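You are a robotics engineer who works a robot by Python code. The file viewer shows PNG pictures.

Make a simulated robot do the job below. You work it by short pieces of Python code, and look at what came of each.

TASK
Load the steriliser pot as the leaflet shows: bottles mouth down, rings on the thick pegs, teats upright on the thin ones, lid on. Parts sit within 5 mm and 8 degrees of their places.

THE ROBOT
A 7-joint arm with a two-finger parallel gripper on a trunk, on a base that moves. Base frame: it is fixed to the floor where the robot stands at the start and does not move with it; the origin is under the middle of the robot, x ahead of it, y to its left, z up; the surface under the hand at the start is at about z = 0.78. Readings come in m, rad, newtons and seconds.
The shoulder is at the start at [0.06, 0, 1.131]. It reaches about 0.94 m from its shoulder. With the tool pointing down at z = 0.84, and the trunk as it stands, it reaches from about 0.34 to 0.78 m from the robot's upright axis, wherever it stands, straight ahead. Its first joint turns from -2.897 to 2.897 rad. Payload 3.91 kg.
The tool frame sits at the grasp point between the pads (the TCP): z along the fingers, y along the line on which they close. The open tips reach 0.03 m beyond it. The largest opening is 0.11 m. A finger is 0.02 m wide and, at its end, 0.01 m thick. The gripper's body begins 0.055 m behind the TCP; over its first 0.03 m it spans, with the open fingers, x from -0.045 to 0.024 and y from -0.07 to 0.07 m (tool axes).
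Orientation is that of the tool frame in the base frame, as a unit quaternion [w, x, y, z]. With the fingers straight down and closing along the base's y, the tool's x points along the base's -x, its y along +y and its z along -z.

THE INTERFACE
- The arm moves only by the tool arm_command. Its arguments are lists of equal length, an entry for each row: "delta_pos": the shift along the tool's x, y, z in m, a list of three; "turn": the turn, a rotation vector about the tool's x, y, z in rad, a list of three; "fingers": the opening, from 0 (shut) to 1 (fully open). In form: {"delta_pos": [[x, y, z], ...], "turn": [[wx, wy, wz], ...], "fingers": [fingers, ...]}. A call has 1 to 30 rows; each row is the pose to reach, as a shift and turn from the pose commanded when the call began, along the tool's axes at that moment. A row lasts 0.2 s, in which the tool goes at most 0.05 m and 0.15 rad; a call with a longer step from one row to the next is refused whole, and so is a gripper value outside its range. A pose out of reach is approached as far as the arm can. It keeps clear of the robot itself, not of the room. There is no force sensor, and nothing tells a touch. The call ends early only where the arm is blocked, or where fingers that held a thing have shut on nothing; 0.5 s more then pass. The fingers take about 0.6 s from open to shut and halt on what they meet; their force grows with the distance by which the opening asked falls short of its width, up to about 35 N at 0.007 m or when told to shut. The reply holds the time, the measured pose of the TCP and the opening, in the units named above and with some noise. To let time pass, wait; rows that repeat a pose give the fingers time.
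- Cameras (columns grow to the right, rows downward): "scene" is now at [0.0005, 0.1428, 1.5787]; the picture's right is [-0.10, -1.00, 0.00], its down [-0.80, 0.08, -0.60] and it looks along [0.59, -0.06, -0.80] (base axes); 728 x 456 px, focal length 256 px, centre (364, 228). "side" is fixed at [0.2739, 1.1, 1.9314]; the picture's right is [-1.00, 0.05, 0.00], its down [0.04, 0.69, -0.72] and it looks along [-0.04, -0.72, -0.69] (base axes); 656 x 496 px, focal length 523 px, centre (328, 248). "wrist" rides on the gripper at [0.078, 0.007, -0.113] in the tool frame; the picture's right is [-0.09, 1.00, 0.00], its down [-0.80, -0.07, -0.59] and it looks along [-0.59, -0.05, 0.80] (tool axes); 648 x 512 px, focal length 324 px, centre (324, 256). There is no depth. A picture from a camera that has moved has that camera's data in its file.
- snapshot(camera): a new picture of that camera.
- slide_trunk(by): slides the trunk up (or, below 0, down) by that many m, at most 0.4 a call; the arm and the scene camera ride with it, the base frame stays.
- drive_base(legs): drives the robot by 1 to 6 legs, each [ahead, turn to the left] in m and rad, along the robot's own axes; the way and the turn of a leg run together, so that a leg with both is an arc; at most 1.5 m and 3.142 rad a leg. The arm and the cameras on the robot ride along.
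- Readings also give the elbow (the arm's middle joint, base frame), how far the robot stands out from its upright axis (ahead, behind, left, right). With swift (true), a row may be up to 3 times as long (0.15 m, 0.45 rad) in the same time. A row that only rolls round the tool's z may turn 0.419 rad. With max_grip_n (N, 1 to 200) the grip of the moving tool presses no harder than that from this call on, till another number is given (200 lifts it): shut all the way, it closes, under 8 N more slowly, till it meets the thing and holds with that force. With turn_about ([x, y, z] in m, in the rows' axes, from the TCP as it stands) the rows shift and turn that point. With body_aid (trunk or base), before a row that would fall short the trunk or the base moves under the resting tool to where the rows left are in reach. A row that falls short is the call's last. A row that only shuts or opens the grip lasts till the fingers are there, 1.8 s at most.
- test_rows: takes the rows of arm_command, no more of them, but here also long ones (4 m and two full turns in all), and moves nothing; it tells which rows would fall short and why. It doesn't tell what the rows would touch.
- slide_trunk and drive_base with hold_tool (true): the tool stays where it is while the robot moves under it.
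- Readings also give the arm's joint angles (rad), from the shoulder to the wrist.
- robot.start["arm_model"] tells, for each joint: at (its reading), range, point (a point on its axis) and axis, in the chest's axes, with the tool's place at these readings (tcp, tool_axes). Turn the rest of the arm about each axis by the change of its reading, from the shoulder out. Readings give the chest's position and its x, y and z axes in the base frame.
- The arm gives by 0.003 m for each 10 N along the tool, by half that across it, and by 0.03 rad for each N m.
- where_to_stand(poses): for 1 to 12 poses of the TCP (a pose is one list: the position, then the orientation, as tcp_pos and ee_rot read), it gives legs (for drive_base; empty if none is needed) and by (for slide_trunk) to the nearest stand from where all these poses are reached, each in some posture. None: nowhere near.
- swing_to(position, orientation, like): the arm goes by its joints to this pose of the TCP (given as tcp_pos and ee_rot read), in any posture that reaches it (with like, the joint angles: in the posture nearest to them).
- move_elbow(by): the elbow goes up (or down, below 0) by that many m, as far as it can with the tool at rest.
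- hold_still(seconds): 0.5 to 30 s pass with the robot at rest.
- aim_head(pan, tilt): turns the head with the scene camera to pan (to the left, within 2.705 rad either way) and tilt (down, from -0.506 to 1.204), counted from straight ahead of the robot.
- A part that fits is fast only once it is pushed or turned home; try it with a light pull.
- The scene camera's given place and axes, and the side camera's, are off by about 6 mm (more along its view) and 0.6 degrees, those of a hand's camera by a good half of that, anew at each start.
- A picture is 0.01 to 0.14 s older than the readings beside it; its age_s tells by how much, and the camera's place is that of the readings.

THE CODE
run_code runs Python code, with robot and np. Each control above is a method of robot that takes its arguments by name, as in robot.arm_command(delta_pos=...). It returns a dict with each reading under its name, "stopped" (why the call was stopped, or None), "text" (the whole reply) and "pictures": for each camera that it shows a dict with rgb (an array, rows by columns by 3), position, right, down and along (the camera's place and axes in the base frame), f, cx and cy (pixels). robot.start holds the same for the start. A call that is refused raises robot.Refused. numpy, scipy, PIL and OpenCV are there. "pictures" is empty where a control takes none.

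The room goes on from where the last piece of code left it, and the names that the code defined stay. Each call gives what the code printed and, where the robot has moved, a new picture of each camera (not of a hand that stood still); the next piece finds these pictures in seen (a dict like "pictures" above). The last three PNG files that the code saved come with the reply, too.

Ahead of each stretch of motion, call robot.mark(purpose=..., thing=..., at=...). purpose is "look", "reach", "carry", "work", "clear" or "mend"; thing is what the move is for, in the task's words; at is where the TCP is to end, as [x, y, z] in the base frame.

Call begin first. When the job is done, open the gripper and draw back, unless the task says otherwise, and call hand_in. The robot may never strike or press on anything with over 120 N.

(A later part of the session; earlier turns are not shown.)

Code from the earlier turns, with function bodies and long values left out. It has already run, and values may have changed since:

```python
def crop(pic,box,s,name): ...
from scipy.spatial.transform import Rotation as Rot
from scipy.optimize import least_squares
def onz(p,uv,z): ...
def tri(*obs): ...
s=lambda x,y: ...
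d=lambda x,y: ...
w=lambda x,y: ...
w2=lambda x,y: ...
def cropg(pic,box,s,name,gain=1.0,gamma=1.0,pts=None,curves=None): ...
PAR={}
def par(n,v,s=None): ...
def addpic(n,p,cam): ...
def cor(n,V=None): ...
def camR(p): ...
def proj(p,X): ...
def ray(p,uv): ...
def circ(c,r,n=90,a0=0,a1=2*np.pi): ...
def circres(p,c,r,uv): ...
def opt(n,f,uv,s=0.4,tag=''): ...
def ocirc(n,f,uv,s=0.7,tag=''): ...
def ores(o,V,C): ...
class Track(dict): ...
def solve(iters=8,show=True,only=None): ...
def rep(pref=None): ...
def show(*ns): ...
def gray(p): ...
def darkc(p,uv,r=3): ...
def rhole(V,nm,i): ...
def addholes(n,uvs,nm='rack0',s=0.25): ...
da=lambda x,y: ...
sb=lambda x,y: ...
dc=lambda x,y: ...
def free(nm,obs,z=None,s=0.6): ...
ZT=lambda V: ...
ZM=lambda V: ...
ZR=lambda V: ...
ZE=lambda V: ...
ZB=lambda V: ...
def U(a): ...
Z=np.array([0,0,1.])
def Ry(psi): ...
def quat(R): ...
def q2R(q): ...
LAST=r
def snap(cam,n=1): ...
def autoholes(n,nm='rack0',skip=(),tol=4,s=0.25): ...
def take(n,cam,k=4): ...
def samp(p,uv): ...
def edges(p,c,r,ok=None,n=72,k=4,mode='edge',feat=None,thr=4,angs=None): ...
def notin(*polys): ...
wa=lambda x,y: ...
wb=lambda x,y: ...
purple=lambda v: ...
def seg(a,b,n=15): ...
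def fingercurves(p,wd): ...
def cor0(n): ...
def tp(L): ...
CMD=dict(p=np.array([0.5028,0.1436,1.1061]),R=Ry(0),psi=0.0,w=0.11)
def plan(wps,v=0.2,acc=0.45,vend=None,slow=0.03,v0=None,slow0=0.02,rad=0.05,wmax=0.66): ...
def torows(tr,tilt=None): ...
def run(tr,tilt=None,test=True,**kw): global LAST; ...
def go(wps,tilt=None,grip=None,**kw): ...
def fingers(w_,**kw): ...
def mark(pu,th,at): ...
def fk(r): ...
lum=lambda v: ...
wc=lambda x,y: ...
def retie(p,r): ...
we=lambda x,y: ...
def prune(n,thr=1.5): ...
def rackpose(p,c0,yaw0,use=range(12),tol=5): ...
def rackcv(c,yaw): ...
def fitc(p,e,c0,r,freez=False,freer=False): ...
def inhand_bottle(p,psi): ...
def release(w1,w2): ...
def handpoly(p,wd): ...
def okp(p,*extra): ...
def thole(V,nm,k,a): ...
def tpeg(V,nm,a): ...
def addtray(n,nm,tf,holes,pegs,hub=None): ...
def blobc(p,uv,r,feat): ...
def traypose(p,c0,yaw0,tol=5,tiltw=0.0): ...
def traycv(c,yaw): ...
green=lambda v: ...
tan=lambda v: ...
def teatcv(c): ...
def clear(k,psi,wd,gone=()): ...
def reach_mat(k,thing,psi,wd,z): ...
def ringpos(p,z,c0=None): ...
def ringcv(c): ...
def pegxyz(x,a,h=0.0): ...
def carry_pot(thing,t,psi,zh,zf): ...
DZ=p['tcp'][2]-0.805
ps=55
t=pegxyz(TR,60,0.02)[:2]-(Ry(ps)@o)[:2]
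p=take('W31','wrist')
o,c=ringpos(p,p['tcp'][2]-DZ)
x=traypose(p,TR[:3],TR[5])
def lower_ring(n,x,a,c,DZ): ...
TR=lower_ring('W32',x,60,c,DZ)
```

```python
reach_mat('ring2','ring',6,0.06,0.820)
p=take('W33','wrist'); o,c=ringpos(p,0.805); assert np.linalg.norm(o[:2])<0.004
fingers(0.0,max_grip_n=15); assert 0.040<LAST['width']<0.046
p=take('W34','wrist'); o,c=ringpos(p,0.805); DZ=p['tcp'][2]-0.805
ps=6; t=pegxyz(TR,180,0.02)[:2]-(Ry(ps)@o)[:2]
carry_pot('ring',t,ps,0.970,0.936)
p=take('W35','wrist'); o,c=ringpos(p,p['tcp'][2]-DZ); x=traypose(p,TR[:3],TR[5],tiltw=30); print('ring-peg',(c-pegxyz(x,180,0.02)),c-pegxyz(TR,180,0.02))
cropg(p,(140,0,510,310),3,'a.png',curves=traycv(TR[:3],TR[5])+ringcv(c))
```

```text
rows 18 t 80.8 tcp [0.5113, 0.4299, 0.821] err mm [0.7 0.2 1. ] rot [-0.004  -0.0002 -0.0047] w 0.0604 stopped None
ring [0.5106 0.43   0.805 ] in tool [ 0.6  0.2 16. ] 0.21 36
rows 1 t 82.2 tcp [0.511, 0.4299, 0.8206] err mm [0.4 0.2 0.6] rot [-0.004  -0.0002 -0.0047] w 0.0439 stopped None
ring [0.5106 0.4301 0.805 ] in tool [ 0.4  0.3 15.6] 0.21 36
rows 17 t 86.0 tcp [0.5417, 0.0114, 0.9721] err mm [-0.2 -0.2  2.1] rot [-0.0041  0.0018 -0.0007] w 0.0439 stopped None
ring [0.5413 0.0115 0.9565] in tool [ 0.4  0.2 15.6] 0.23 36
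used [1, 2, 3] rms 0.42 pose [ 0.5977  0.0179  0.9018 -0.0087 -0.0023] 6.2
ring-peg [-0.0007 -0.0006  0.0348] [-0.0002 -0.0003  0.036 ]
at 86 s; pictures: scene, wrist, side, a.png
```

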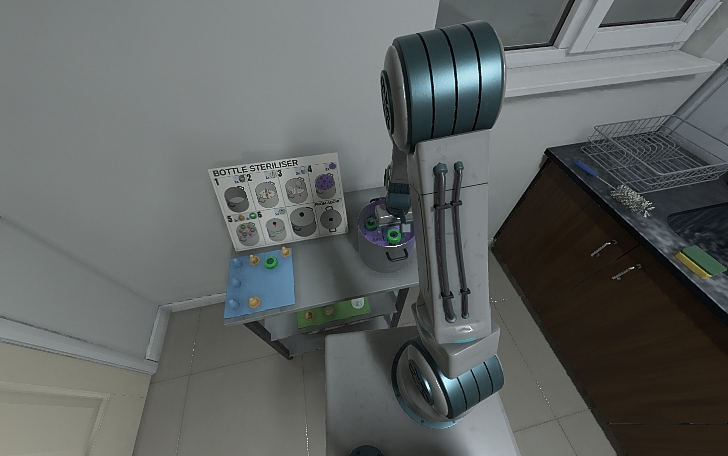

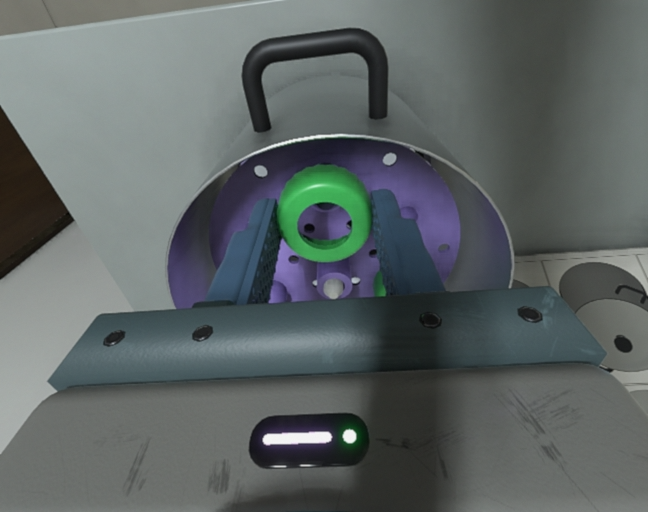

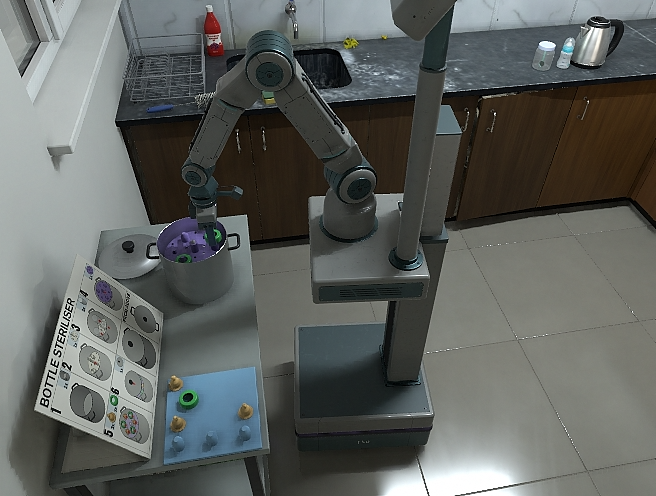

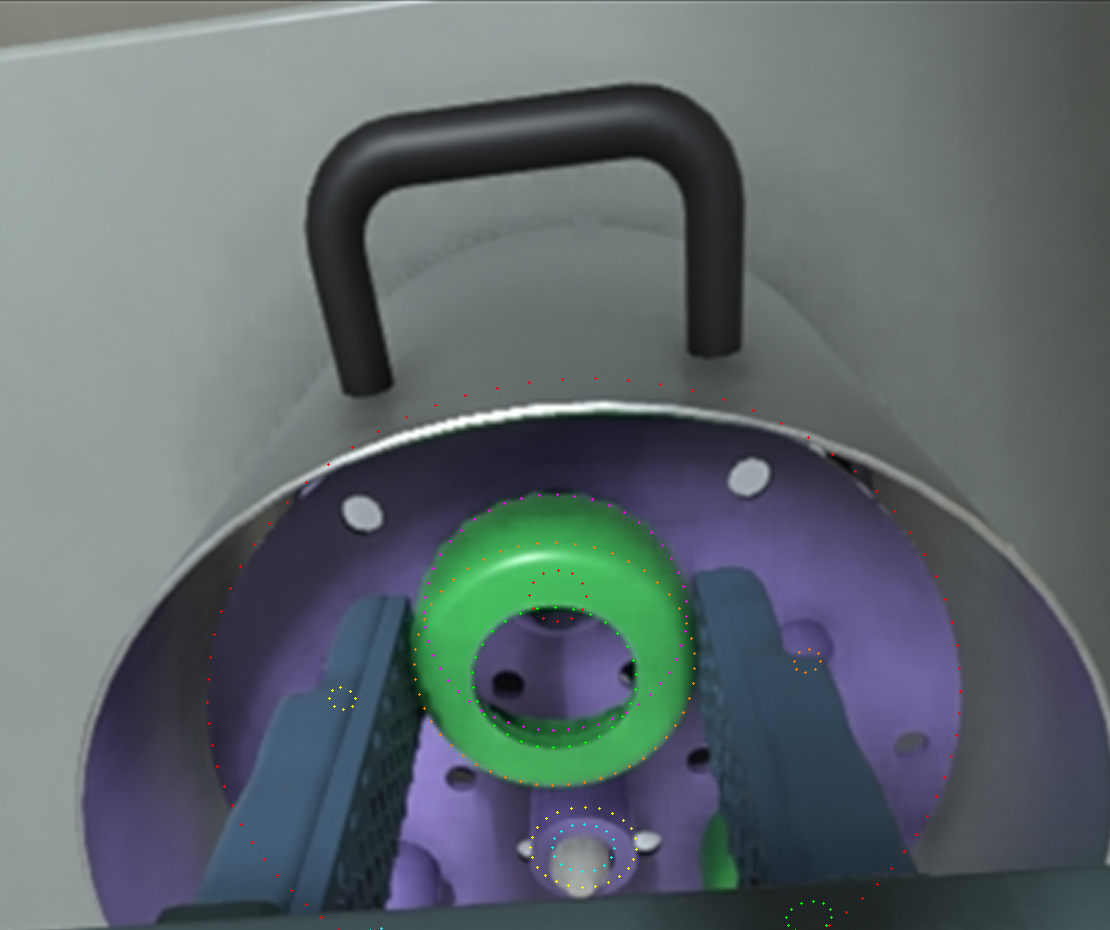

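```python
def traypose(p,x0,tol=5):
    L=np.array([PAR['thr'][k]*U(np.radians(a)) for k in(0,1) for a in range(30,360,60)]); x0=np.array(x0)
    RR=lambda x:(Rot.from_rotvec([x[3],x[4],0])*Rot.from_rotvec([0,0,x[5]]))
    mod=lambda x:x[:3]+RR(x).apply(L)
    X=mod(x0); q=proj(p,X); I=[];UV=[]; ok=okp(p)
    for i in range(12):
        if not ok(q[i]): continue
        u=blobc(p,q[i],max(2.3,0.0052*p['f']/((X[i]-p['position'])@p['along'])),purple)
        if u is not None and np.linalg.norm(u-q[i])<tol: I.append(i);UV.append(u)
    UV=np.array(UV).reshape(-1,2); sg=np.array([.001,.001,.0007,.012,.012,.02])
    r=least_squares(lambda x:np.r_[(proj(p,mod(x))[I]-UV).ravel()/0.4,(x-x0)/sg],x0,loss='soft_l1',x_scale=sg)
    print('used',I,'rms',np.sqrt(np.mean(r.fun**2)).round(2),'pose',r.x[:5],np.degrees(r.x[5]).round(1)); return r.x
def lower_ring(n,x,a,c,DZ):
    ez=LAST['tcp_pos'][2]-CMD['p'][2]
    d_=pegxyz(x,a,0.02)[:2]-c[:2]; zt_=pegxyz(x,a)[2]+0.001+0.019+DZ; zf=zt_-0.6*ez
    go([(np.r_[CMD['p'][:2]+d_,zf],CMD['psi'],0)],v=0.05,vend=0.025,slow=0.012)
    p=take(n,'wrist'); o,c=ringpos(p,p['tcp'][2]-DZ); x=traypose(p,x); print('ring-peg',(c-pegxyz(x,a,0.02)))
    assert LAST['tcp_pos'][2]-zt_<0.0025 and np.linalg.norm(c-pegxyz(x,a,0.02))<0.004
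    mark('clear','ring',CMD['p']); fingers(0.054)
    p=take(n+'b','wrist'); x=traypose(p,x); o,c=ringpos(p,pegxyz(x,a,0.02)[2]); print('ring-peg',(c-pegxyz(x,a,0.02)))
    cropg(p,(140,0,510,310),3,'a.png',curves=traycv(x[:3],x[5])+ringcv(c)); return x
x=traypose(p,TR)
TR=lower_ring('W36',x,180,c,DZ)
```

```text
used [1, 2, 3] rms 0.96 pose [ 0.5977  0.018   0.9011 -0.0017  0.0035] 6.3
rows 6 t 87.7 tcp [0.5427, 0.012, 0.9356] err mm [-0.   0.  -0.1] rot [-0.0021  0.0019 -0.0047] w 0.0439 stopped None
ring [0.5422 0.0121 0.92  ] in tool [ 0.5  0.2 15.6] 0.21 36
used [1, 10] rms 0.62 pose [ 0.5978  0.0184  0.9    -0.0072  0.0029] 6.0
ring-peg [ 0.     -0.0007 -0.0002]
rows 1 t 88.3 tcp [0.5427, 0.012, 0.9351] err mm [-0.   0.  -0.6] rot [-0.0021  0.0019 -0.0047] w 0.0538 stopped None
used [7, 10] rms 0.11 pose [ 0.5978  0.0182  0.8999 -0.0081  0.0028] 6.1
ring [0.5417 0.012  0.9201] in tool [ 1.   0.1 15. ] 0.17 36
ring-peg [-0.0005 -0.0004  0.    ]
at 88 s; pictures: scene, wrist, side, a.png
```

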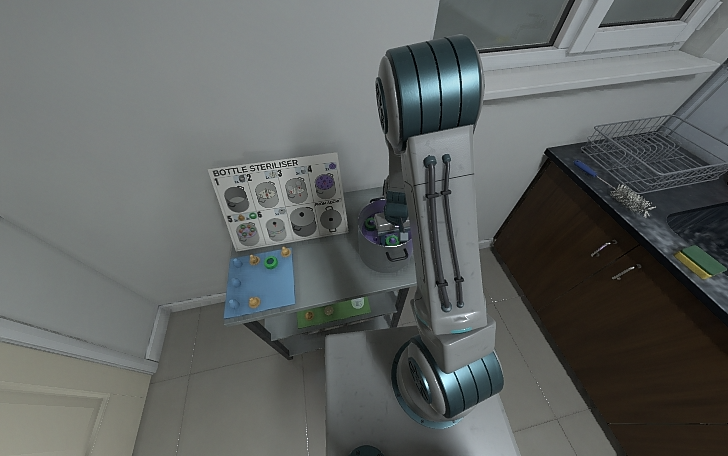

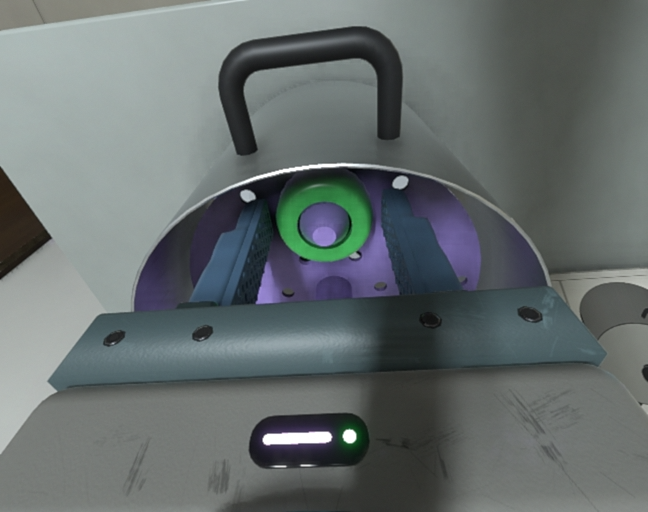

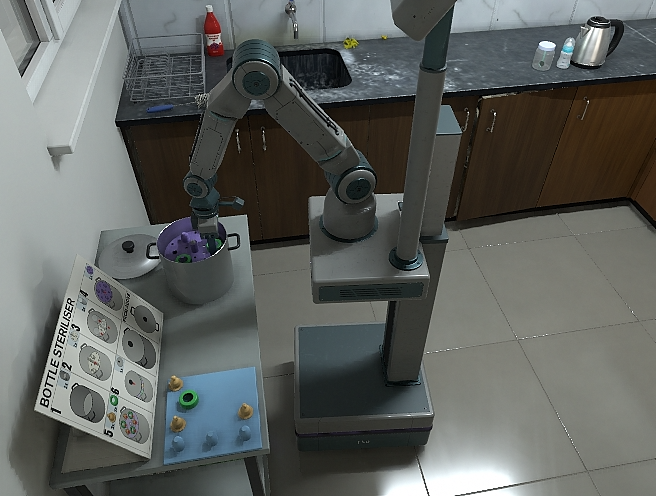

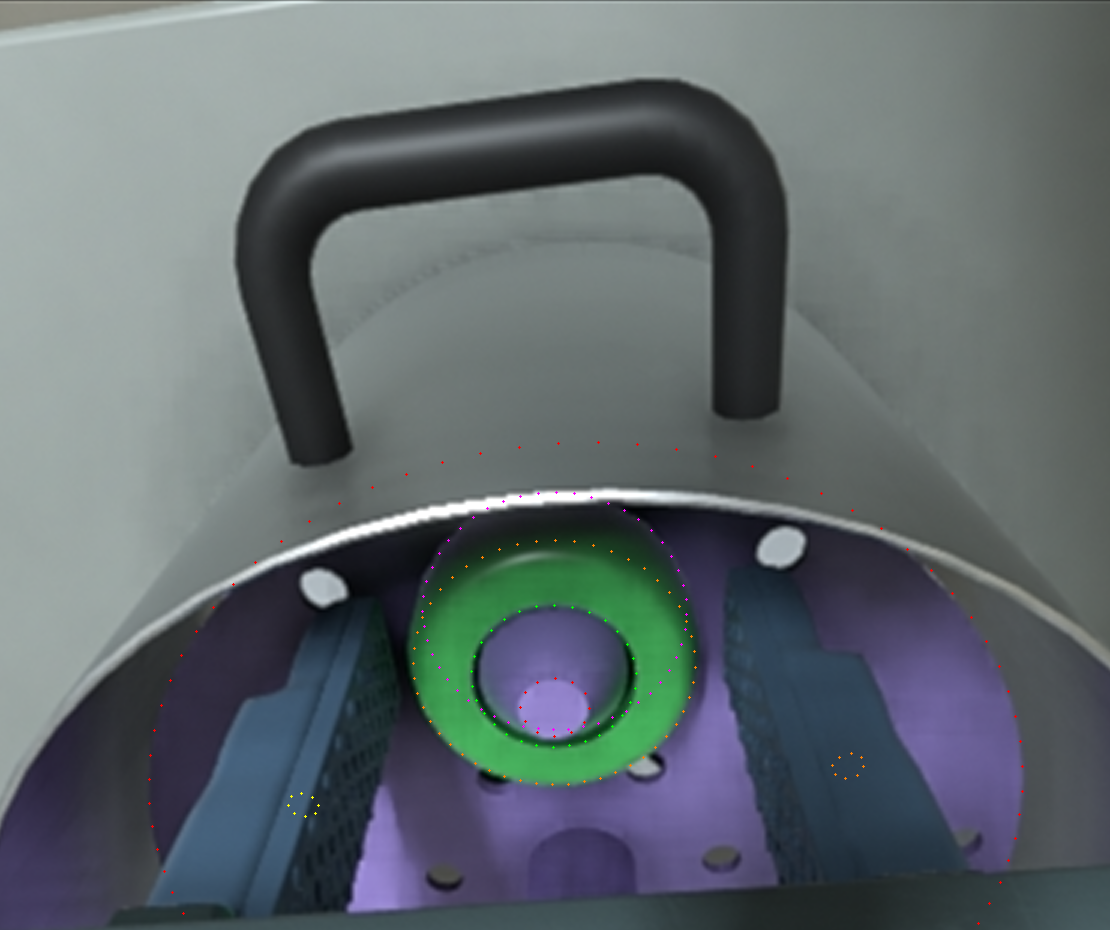

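```python
reach_mat('ring3','ring',-55,0.058,0.820)
p=take('W37','wrist'); o,c=ringpos(p,0.805); assert np.linalg.norm(o[:2])<0.004
fingers(0.0,max_grip_n=15); assert 0.040<LAST['width']<0.046
p=take('W38','wrist'); o,c=ringpos(p,0.805); DZ=p['tcp'][2]-0.805
ps=-54; t=pegxyz(TR,300,0.02)[:2]-(Ry(ps)@o)[:2]
carry_pot('ring',t,ps,0.970,0.936)
p=take('W39','wrist'); o,c=ringpos(p,p['tcp'][2]-DZ); x=traypose(p,TR); print('ring-peg',(c-pegxyz(x,300,0.02)),c-pegxyz(TR,300,0.02))
cropg(p,(140,0,510,310),3,'a.png',curves=traycv(x[:3],x[5])+ringcv(c))
```

```text
rows 19 t 92.6 tcp [0.5788, 0.4276, 0.8206] err mm [-0.2  0.7  0.6] rot [ 0.0009 -0.0027 -0.0005] w 0.0568 stopped None
ring [0.5788 0.4279 0.805 ] in tool [ 0.3  0.1 15.6] 0.08 35
rows 1 t 94.2 tcp [0.5787, 0.4274, 0.8206] err mm [-0.3  0.5  0.6] rot [ 0.      0.     -0.0005] w 0.0449 stopped None
ring [0.579  0.4274 0.805 ] in tool [-0.1  0.3 15.6] 0.18 35
rows 18 t 98.2 tcp [0.6295, -0.028, 0.971] err mm [-1.1 -1.1  1. ] rot [-0.0018 -0.0036  0.0018] w 0.0449 stopped None
ring [ 0.6298 -0.0279  0.9554] in tool [-0.1  0.3 15.6] 0.16 27
used [0, 3, 6, 9, 10, 11] rms 0.96 pose [ 0.5969  0.0172  0.9005 -0.0067 -0.0061] 6.3
ring-peg [-0.0001 -0.      0.0344] [-0.0011 -0.001   0.0353]
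at 98 s; pictures: scene, wrist, side, a.png
```

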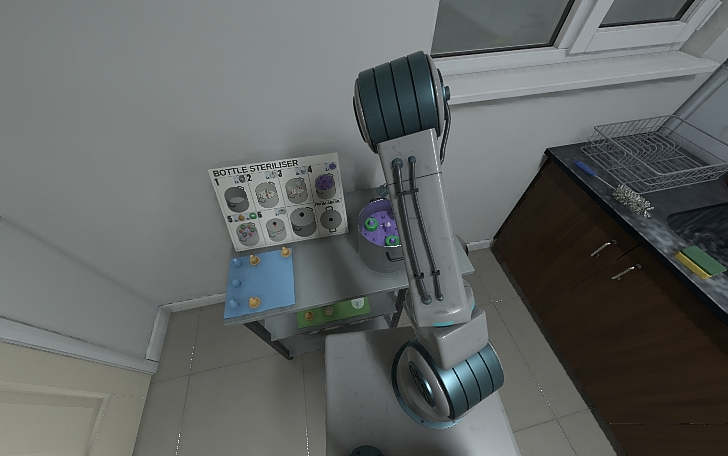

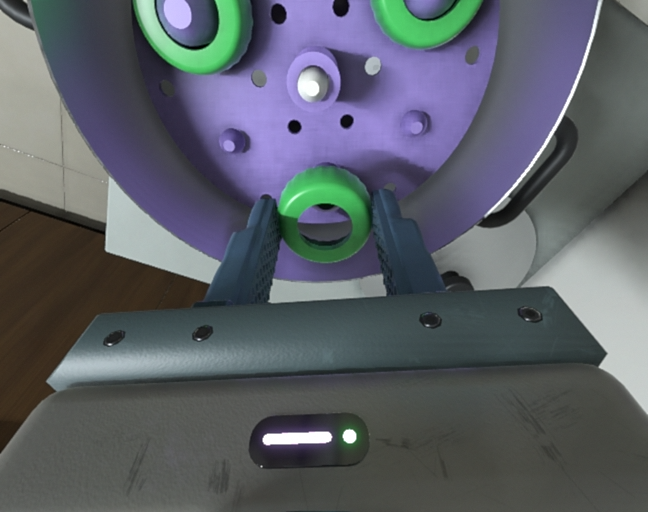

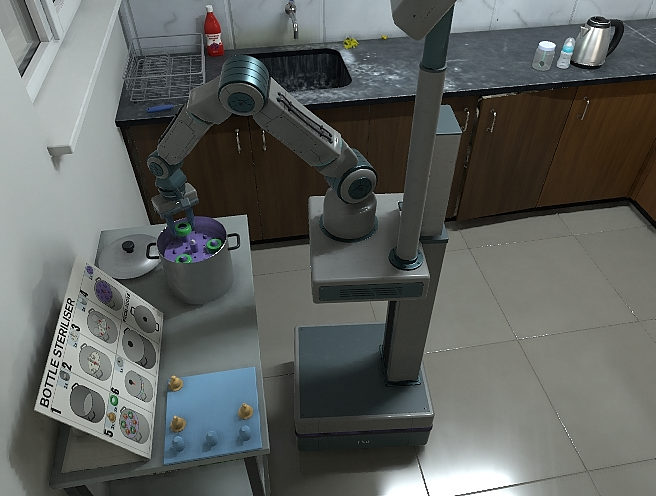

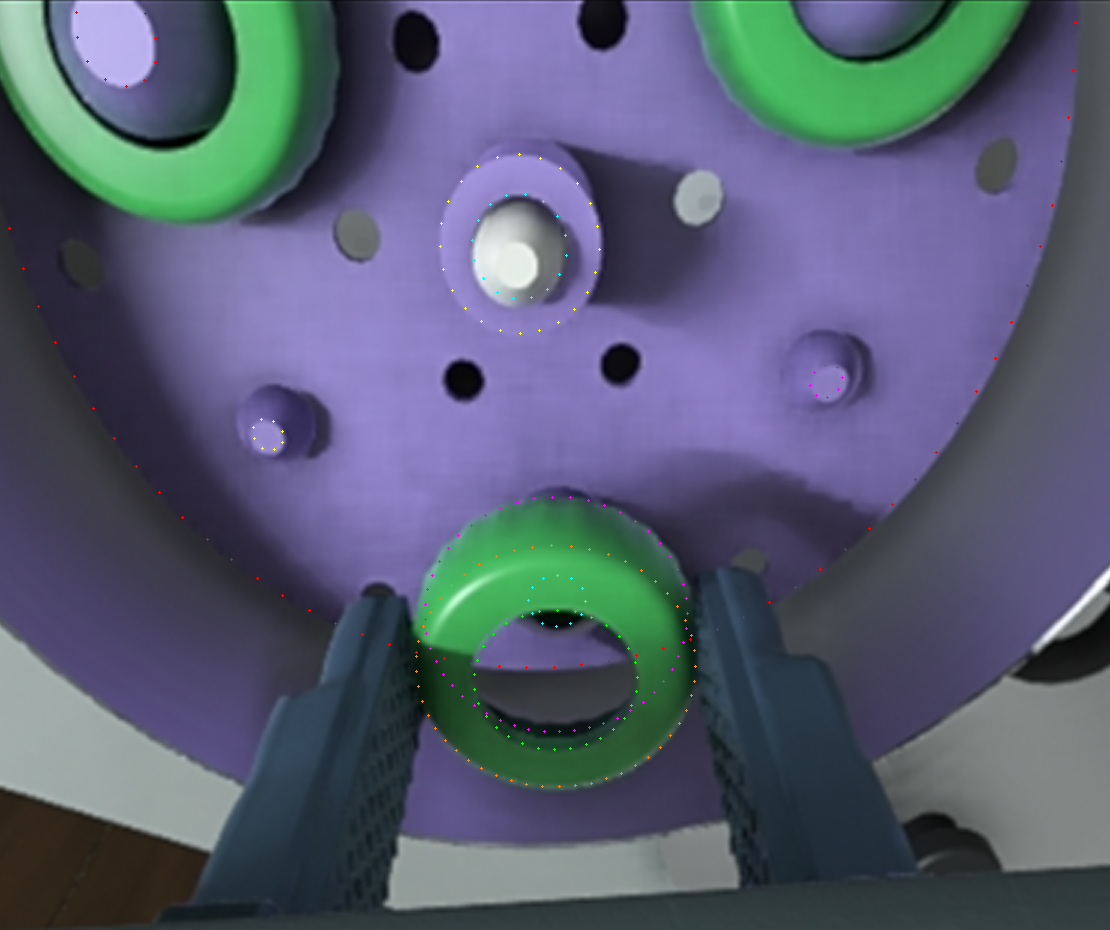

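```python
TR=lower_ring('W40',x,300,c,DZ)
```

```text
rows 6 t 99.7 tcp [0.6308, -0.0275, 0.9364] err mm [ 0.1 -0.6  0.4] rot [-0.0027 -0.0009 -0.    ] w 0.0449 stopped None
ring [ 0.631  -0.0275  0.9208] in tool [-0.1  0.2 15.6] 0.2 36
used [0, 3, 6, 9, 10, 11] rms 0.94 pose [ 0.5978  0.0165  0.8993 -0.0079 -0.0099] 6.4
ring-peg [0.0003 0.001  0.0008]
rows 1 t 100.3 tcp [0.631, -0.0278, 0.9364] err mm [ 0.3 -0.9  0.4] rot [-0.0027 -0.0009 -0.    ] w 0.054 stopped None
used [0, 3, 6, 9, 10, 11] rms 0.72 pose [ 0.5978  0.0165  0.8995 -0.0122 -0.011 ] 6.3
ring [ 0.6309 -0.0277  0.9204] in tool [ 0.2  0.  16. ] 0.18 36
ring-peg [0.0002 0.0007 0.    ]
at 100 s; pictures: scene, wrist, side, a.png
```

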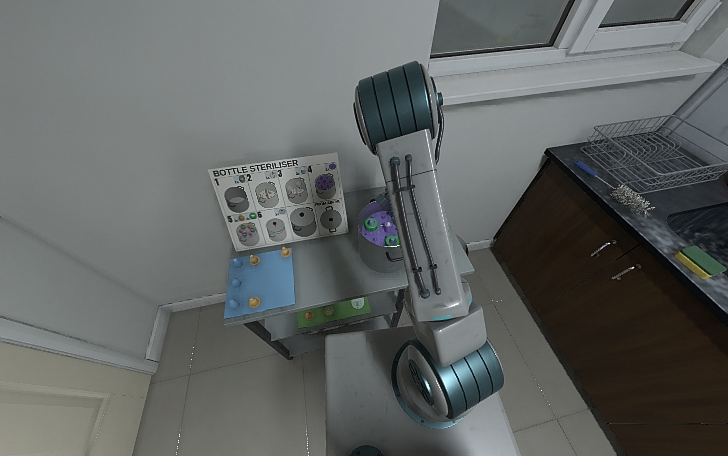

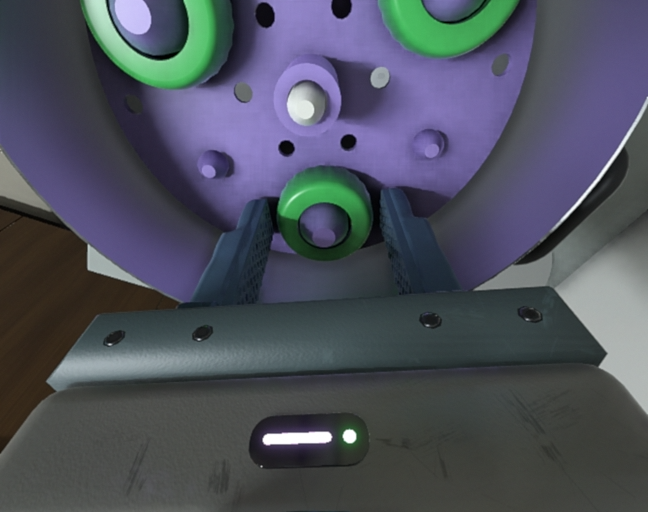

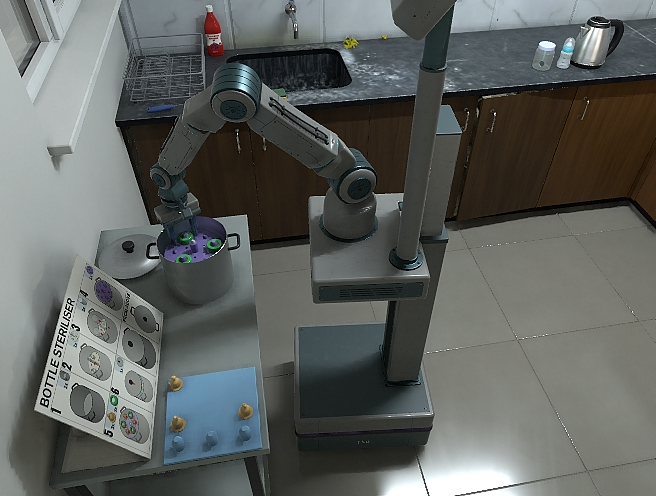

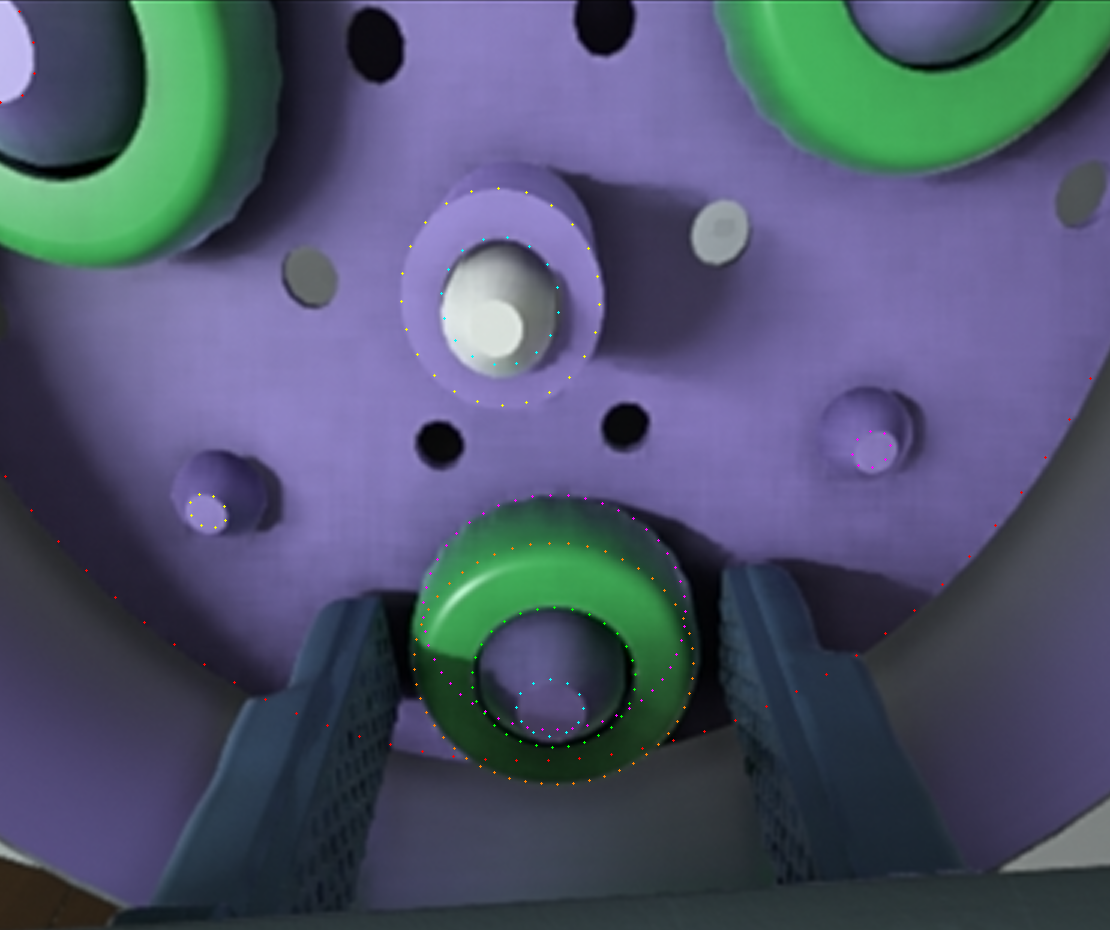

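```python
TR=np.array([0.5974,0.0175,0.9002,-0.005,-0.002,np.radians(6.3)])
def teatpos(p,z,c0=None):
    c=np.r_[p['tcp'][:2] if c0 is None else c0,z]; dv=p['position']-c; a0=np.degrees(np.arctan2(dv[1],dv[0]))
    for k in (6,2.5):
        e=edges(p,c,PAR['flange'][1],okp(p),angs=a0+np.r_[-100:101:6],k=k,feat=tan,thr=4); c,r,res,n=fitc(p,e,c,PAR['flange'][1])
    o=p['Rt'].T@(c-p['tcp']); print('teat',c,'in tool',(o*1e3).round(1),round(res,2),n); return o,c
def teatcv(c): return [circ(c,0.018,40),circ(c+Z*0.0316,0.0057,16)]
reach_mat('teat1','teat',-50,0.042,0.8208)
p=take('W41','wrist'); o,c=teatpos(p,0.7882)
cropg(p,(230,140,420,300),5,'a.png',curves=teatcv(c))
```

```text
rows 21 t 104.9 tcp [0.4406, 0.465, 0.8221] err mm [-0.1  1.1  1.3] rot [-0.0008 -0.0018 -0.0028] w 0.0436 stopped None
teat [0.4413 0.4645 0.7882] in tool [-0.8  0.2 33.9] 0.11 34
at 105 s; pictures: scene, wrist, side, a.png
```

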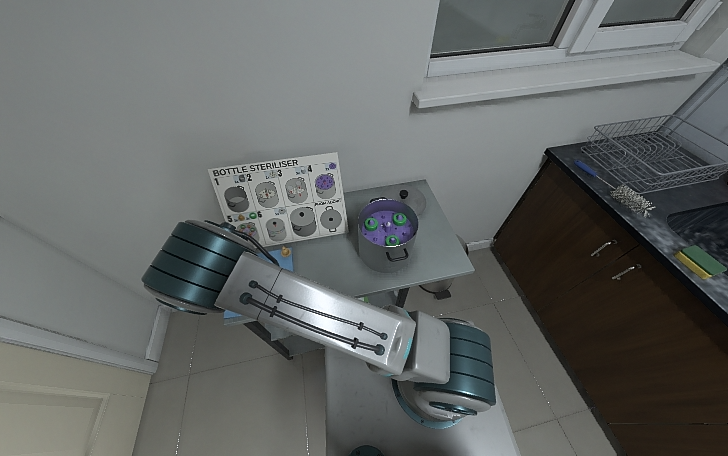

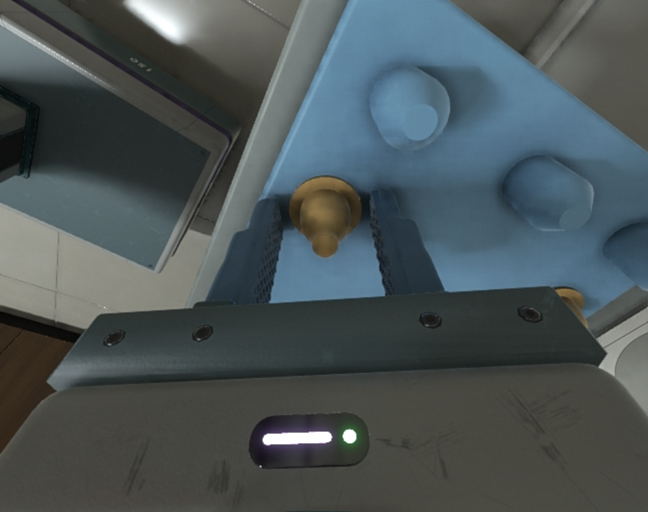

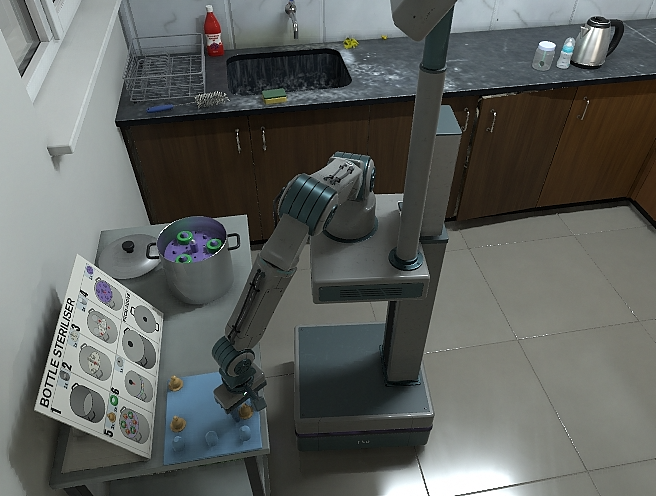

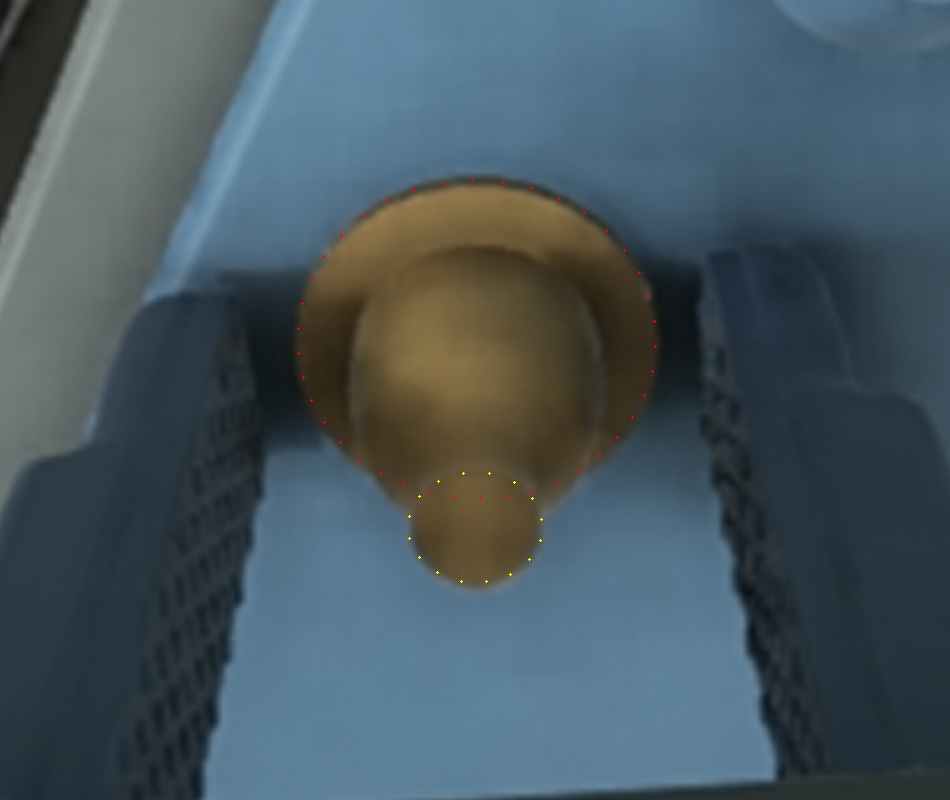

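```python
fingers(0.0,max_grip_n=9)
p=take('W42','wrist'); o,c=teatpos(p,0.7882); DZ=p['tcp'][2]-0.7882
cropg(p,(230,140,420,300),5,'a.png',curves=teatcv(c)); print(LAST['joint angles'],LAST['elbow'])
```

```text
rows 1 t 106.7 tcp [0.4402, 0.4651, 0.8222] err mm [-0.5  1.2  1.4] rot [-0.0027 -0.001  -0.0028] w 0.0236 stopped None
teat [0.4409 0.4642 0.7882] in tool [-1.1 -0.  34. ] 0.09 15
[-1.272, 1.011, -0.34, 1.651, 0.543, 0.576, 1.492] [0.2757, 0.3236, 1.3032]
at 107 s; pictures: scene, wrist, side, a.png
```

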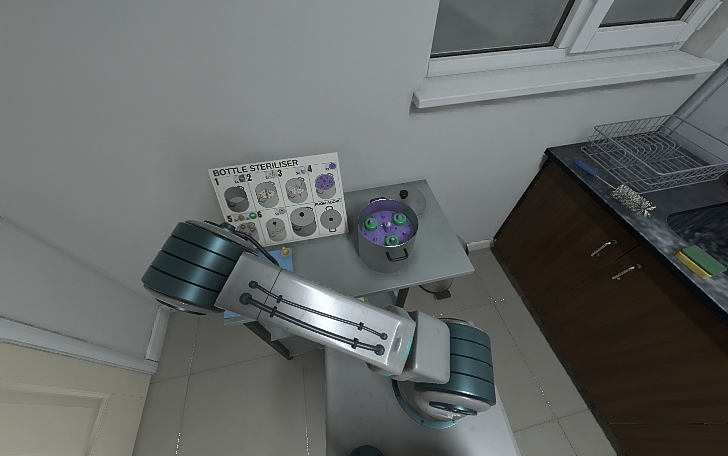

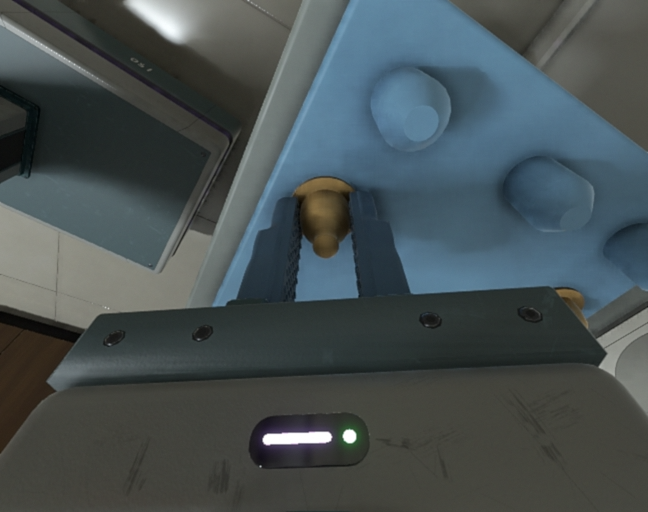

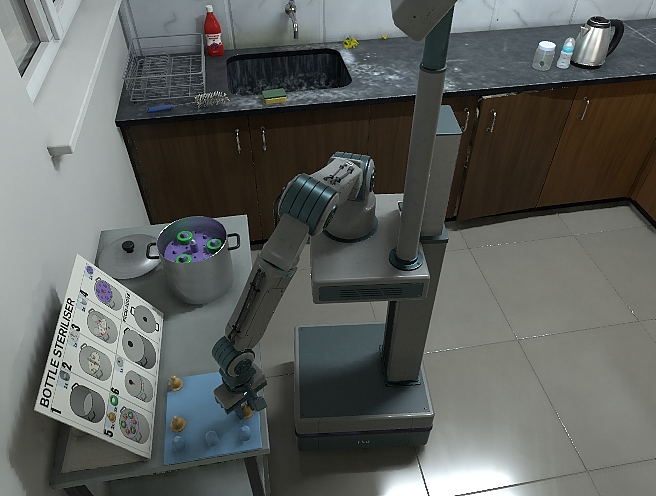

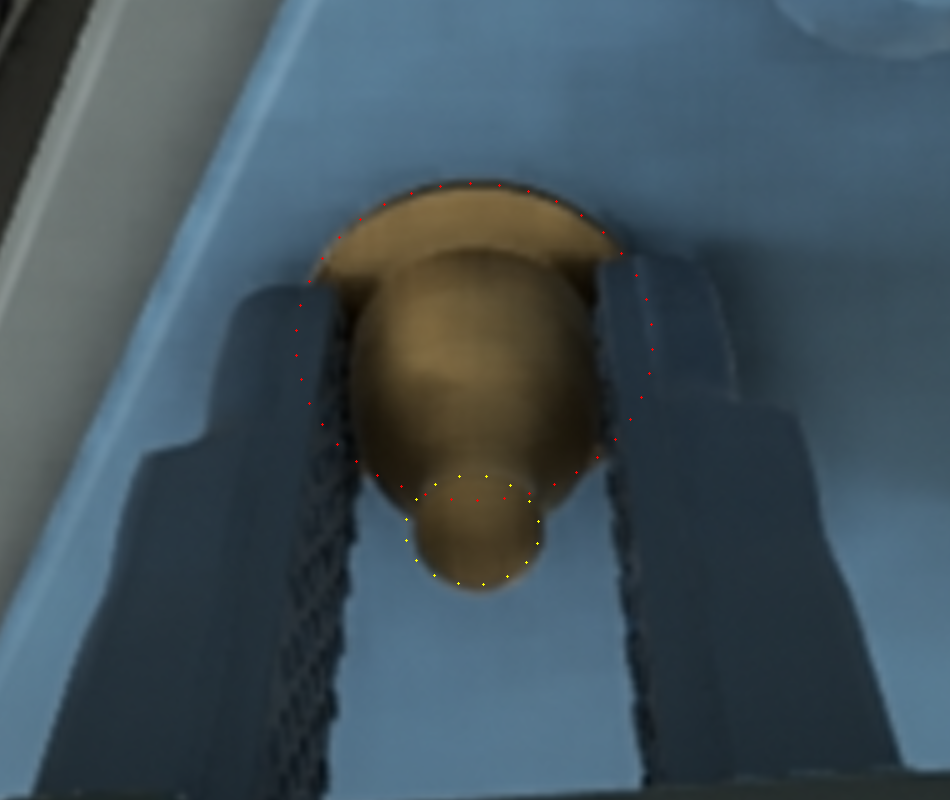

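```python
ps=-52; t=pegxyz(TR,120)[:2]-(Ry(ps)@o)[:2]
carry_pot('teat',t,ps,0.955,0.938)
p=take('W43','wrist'); o,c=teatpos(p,p['tcp'][2]-DZ); x=traypose(p,TR); print('teat-peg',(c-pegxyz(x,120)),c-pegxyz(TR,120))
cropg(p,(170,100,480,310),3.5,'a.png',curves=traycv(x[:3],x[5])+teatcv(c))
```

```text
rows 18 t 110.7 tcp [0.5622, 0.0639, 0.9539] err mm [-1.4  0.4 -1.1] rot [-0.0009 -0.0018  0.0026] w 0.0236 stopped None
teat [0.5628 0.0628 0.9199] in tool [-1.2 -0.2 34. ] 0.1 14
used [2] rms 0.51 pose [ 0.596   0.0177  0.9001 -0.0056 -0.0035] 6.5
teat-peg [0.0001 0.     0.0201] [-0.0015  0.0002  0.02  ]
at 111 s; pictures: scene, wrist, side, a.png
```

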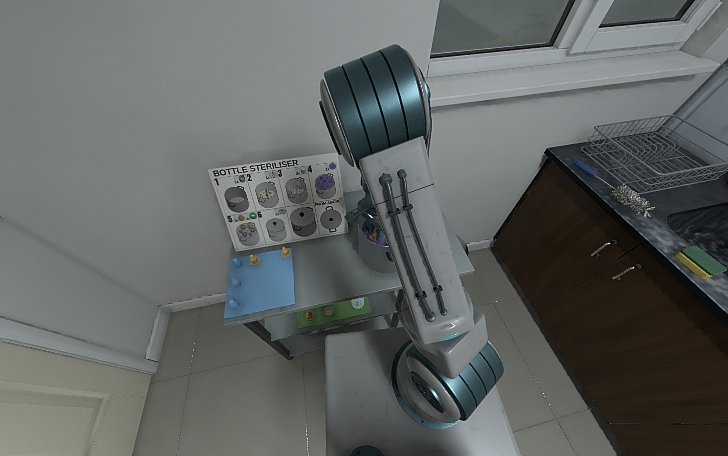

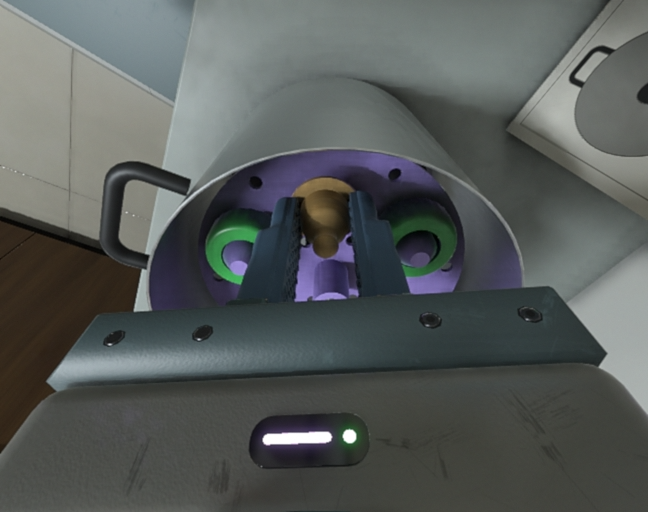

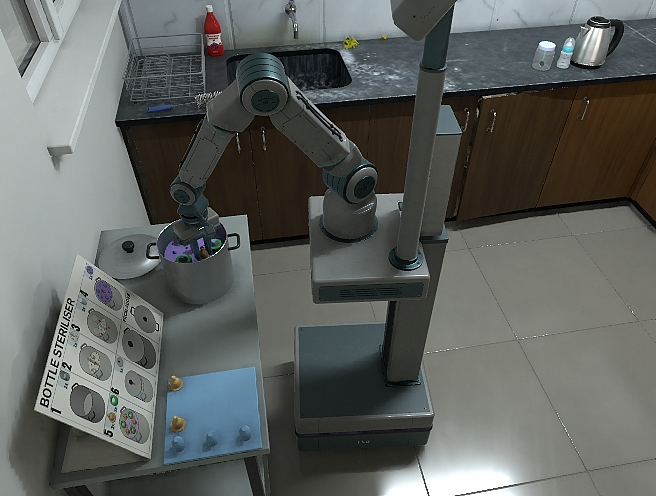

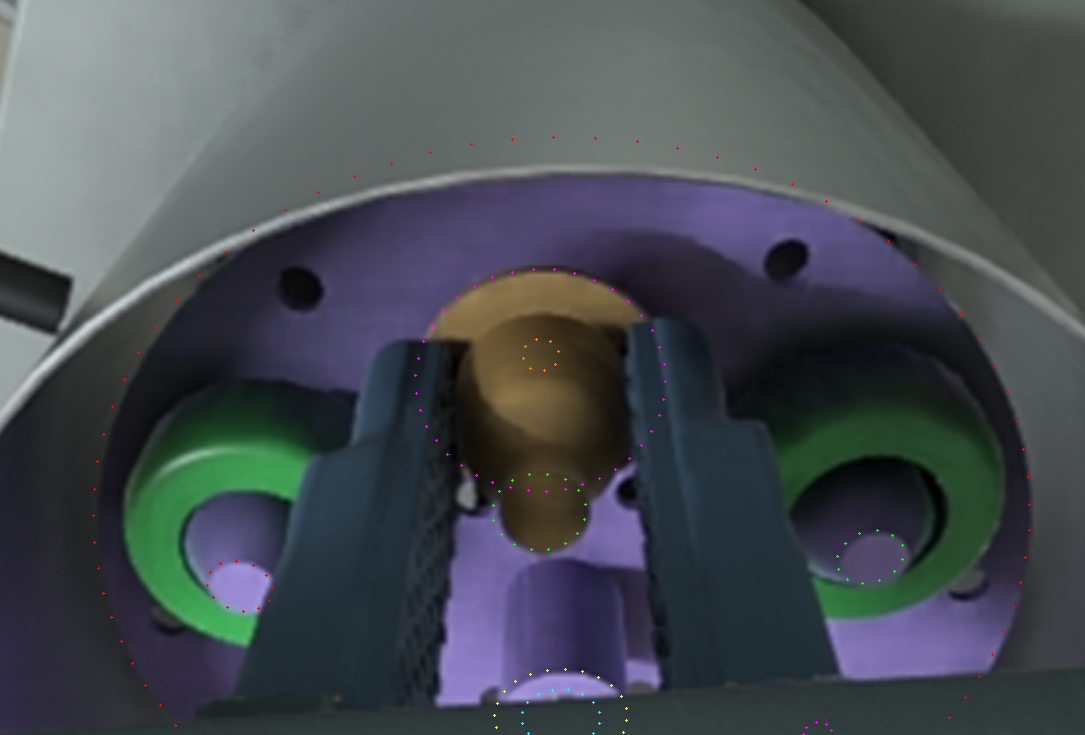

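```python
def lower_teat(n,x,a,c,DZ):
    ez=LAST['tcp_pos'][2]-CMD['p'][2]
    d_=pegxyz(x,a)[:2]-c[:2]; zt_=pegxyz(x,a)[2]+0.001+0.0025+DZ; zf=zt_-0.6*ez
    go([(np.r_[CMD['p'][:2]+d_,zf],CMD['psi'],0)],v=0.03)
    p=take(n,'wrist'); o,c=teatpos(p,p['tcp'][2]-DZ); print('teat-peg',(c-pegxyz(x,a,0.0035)))
    assert LAST['tcp_pos'][2]-zt_<0.0025 and np.linalg.norm(c-pegxyz(x,a,0.0035))<0.004
    mark('clear','teat',CMD['p']); fingers(0.033)
    p=take(n+'b','wrist'); x2=traypose(p,x); o,c=teatpos(p,pegxyz(x,a,0.0035)[2]); print('teat-peg',(c-pegxyz(x,a,0.0035)),(c-pegxyz(x2,a,0.0035)))
    cropg(p,(170,60,480,310),3.5,'a.png',1.2,0.9,curves=traycv(x[:3],x[5])+teatcv(c)); return x
lower_teat('W44',0.6*TR+0.4*x,120,c,DZ)
```

```text
rows 4 t 111.8 tcp [0.5641, 0.0644, 0.9394] err mm [-0.4  1.   1.4] rot [-0.0009 -0.0018 -0.0018] w 0.0236 stopped None
teat [0.5648 0.0633 0.9054] in tool [-1.3 -0.2 34. ] 0.08 14
teat-peg [0.0012 0.0006 0.0021]
rows 1 t 112.4 tcp [0.564, 0.0645, 0.9394] err mm [-0.5  1.1  1.4] rot [-0.0009 -0.0018 -0.0018] w 0.0327 stopped None
used [7] rms 0.37 pose [ 0.5978  0.0176  0.9003 -0.0039 -0.0025] 5.9
teat [0.5645 0.0635 0.9033] in tool [-1.  -0.3 36.1] 0.08 18
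teat-peg [0.0008 0.0008 0.    ] [-0.0004  0.0006 -0.0002]
at 112 s; pictures: scene, wrist, side, a.png
```

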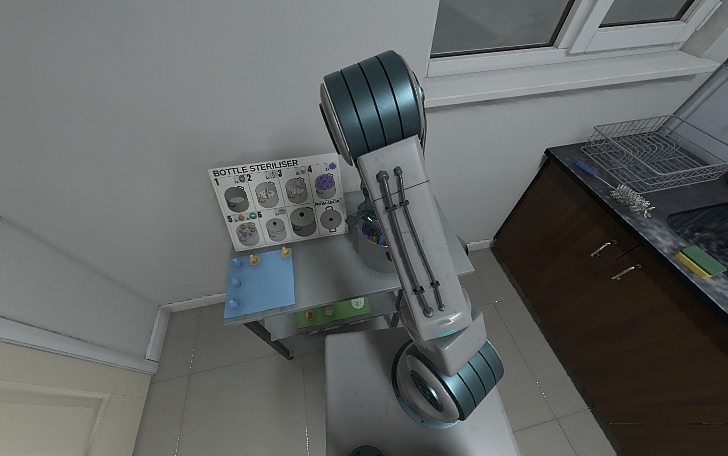

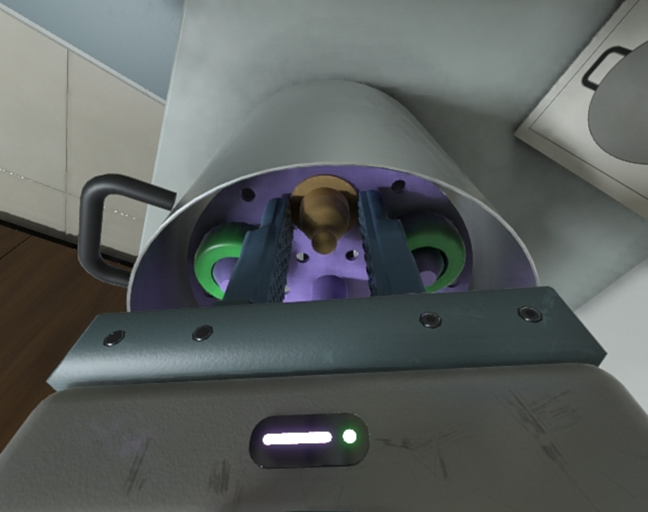

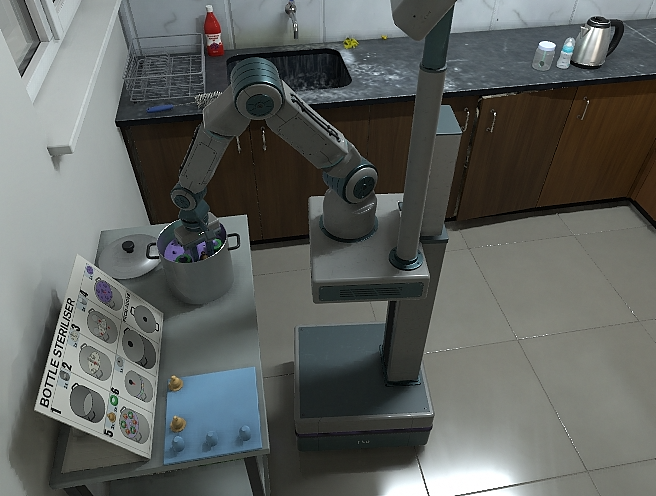

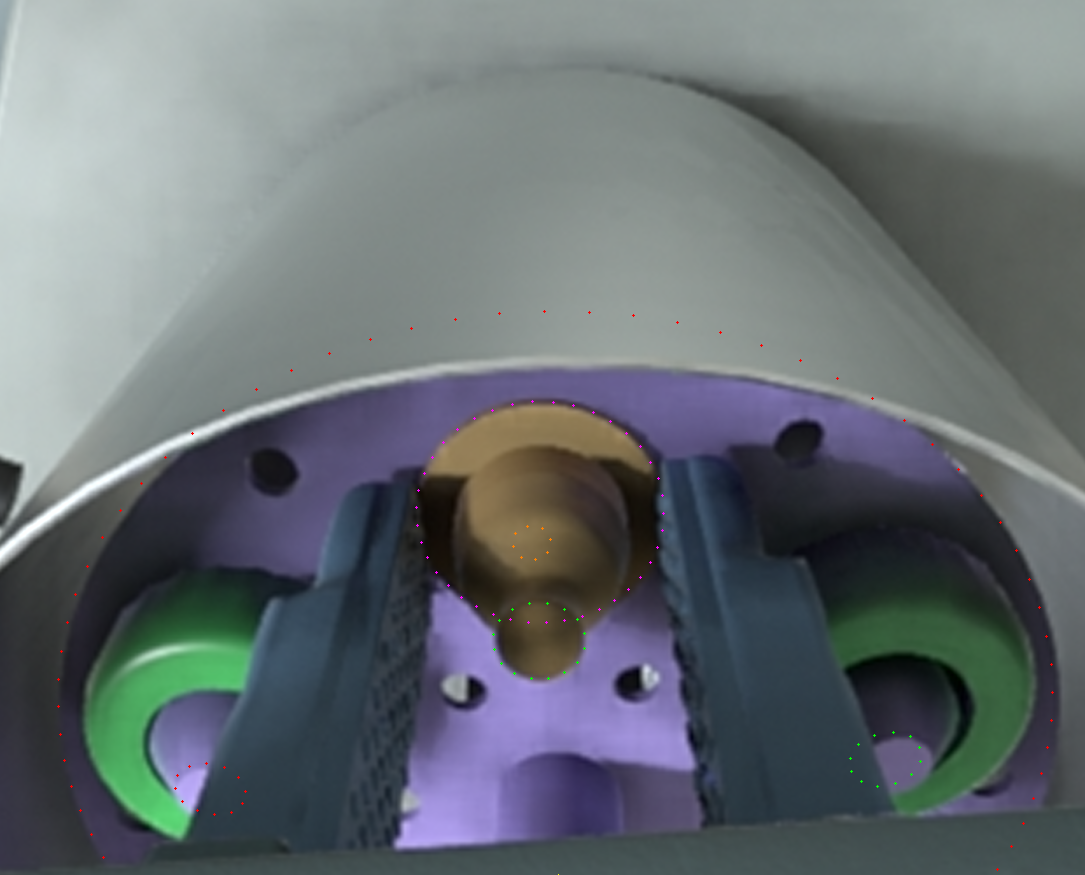

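```python
reach_mat('teat3','teat',6,0.044,0.8208)
p=take('W45','wrist'); o,c=teatpos(p,0.7882); assert np.linalg.norm(o[:2])<0.004 and LAST['tcp_pos'][2]>0.8195
fingers(0.0,max_grip_n=9); assert 0.021<LAST['width']<0.027
p=take('W46','wrist'); o,c=teatpos(p,0.7882); DZ=p['tcp'][2]-0.7882
ps=6; t=pegxyz(TR,0)[:2]-(Ry(ps)@o)[:2]
carry_pot('teat',t,ps,0.955,0.938)
p=take('W47','wrist'); o,c=teatpos(p,p['tcp'][2]-DZ); x=traypose(p,TR); print('teat-peg',(c-pegxyz(x,0)),c-pegxyz(TR,0))
cropg(p,(140,0,510,310),3,'a.png',curves=traycv(x[:3],x[5])+teatcv(c))
```

```text
rows 18 t 116.5 tcp [0.6184, 0.3803, 0.8203] err mm [ 0.   0.5 -0.5] rot [ 0.0018  0.0041 -0.0027] w 0.0427 stopped None
teat [0.6185 0.3797 0.7882] in tool [-0.1 -0.6 32.1] 0.2 34
rows 1 t 118.3 tcp [0.618, 0.38, 0.8204] err mm [-0.4  0.2 -0.4] rot [-0.0042  0.0038  0.0013] w 0.0236 stopped None
teat [0.6185 0.3801 0.7882] in tool [-0.6  0.1 32.2] 0.08 14
rows 16 t 121.9 tcp [0.652, 0.023, 0.9562] err mm [-0.4 -0.4  1.2] rot [-0.0043  0.0058  0.0013] w 0.0236 stopped None
teat [0.6523 0.0233 0.924 ] in tool [-0.6  0.3 32.2] 0.09 14
used [0, 1, 4, 7, 9, 10, 11] rms 0.45 pose [ 0.5976  0.0187  0.9008 -0.0071  0.0031] 6.3
teat-peg [-0.0009 -0.0015  0.0234] [-0.0007 -0.0003  0.0237]
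at 122 s; pictures: scene, wrist, side, a.png
```

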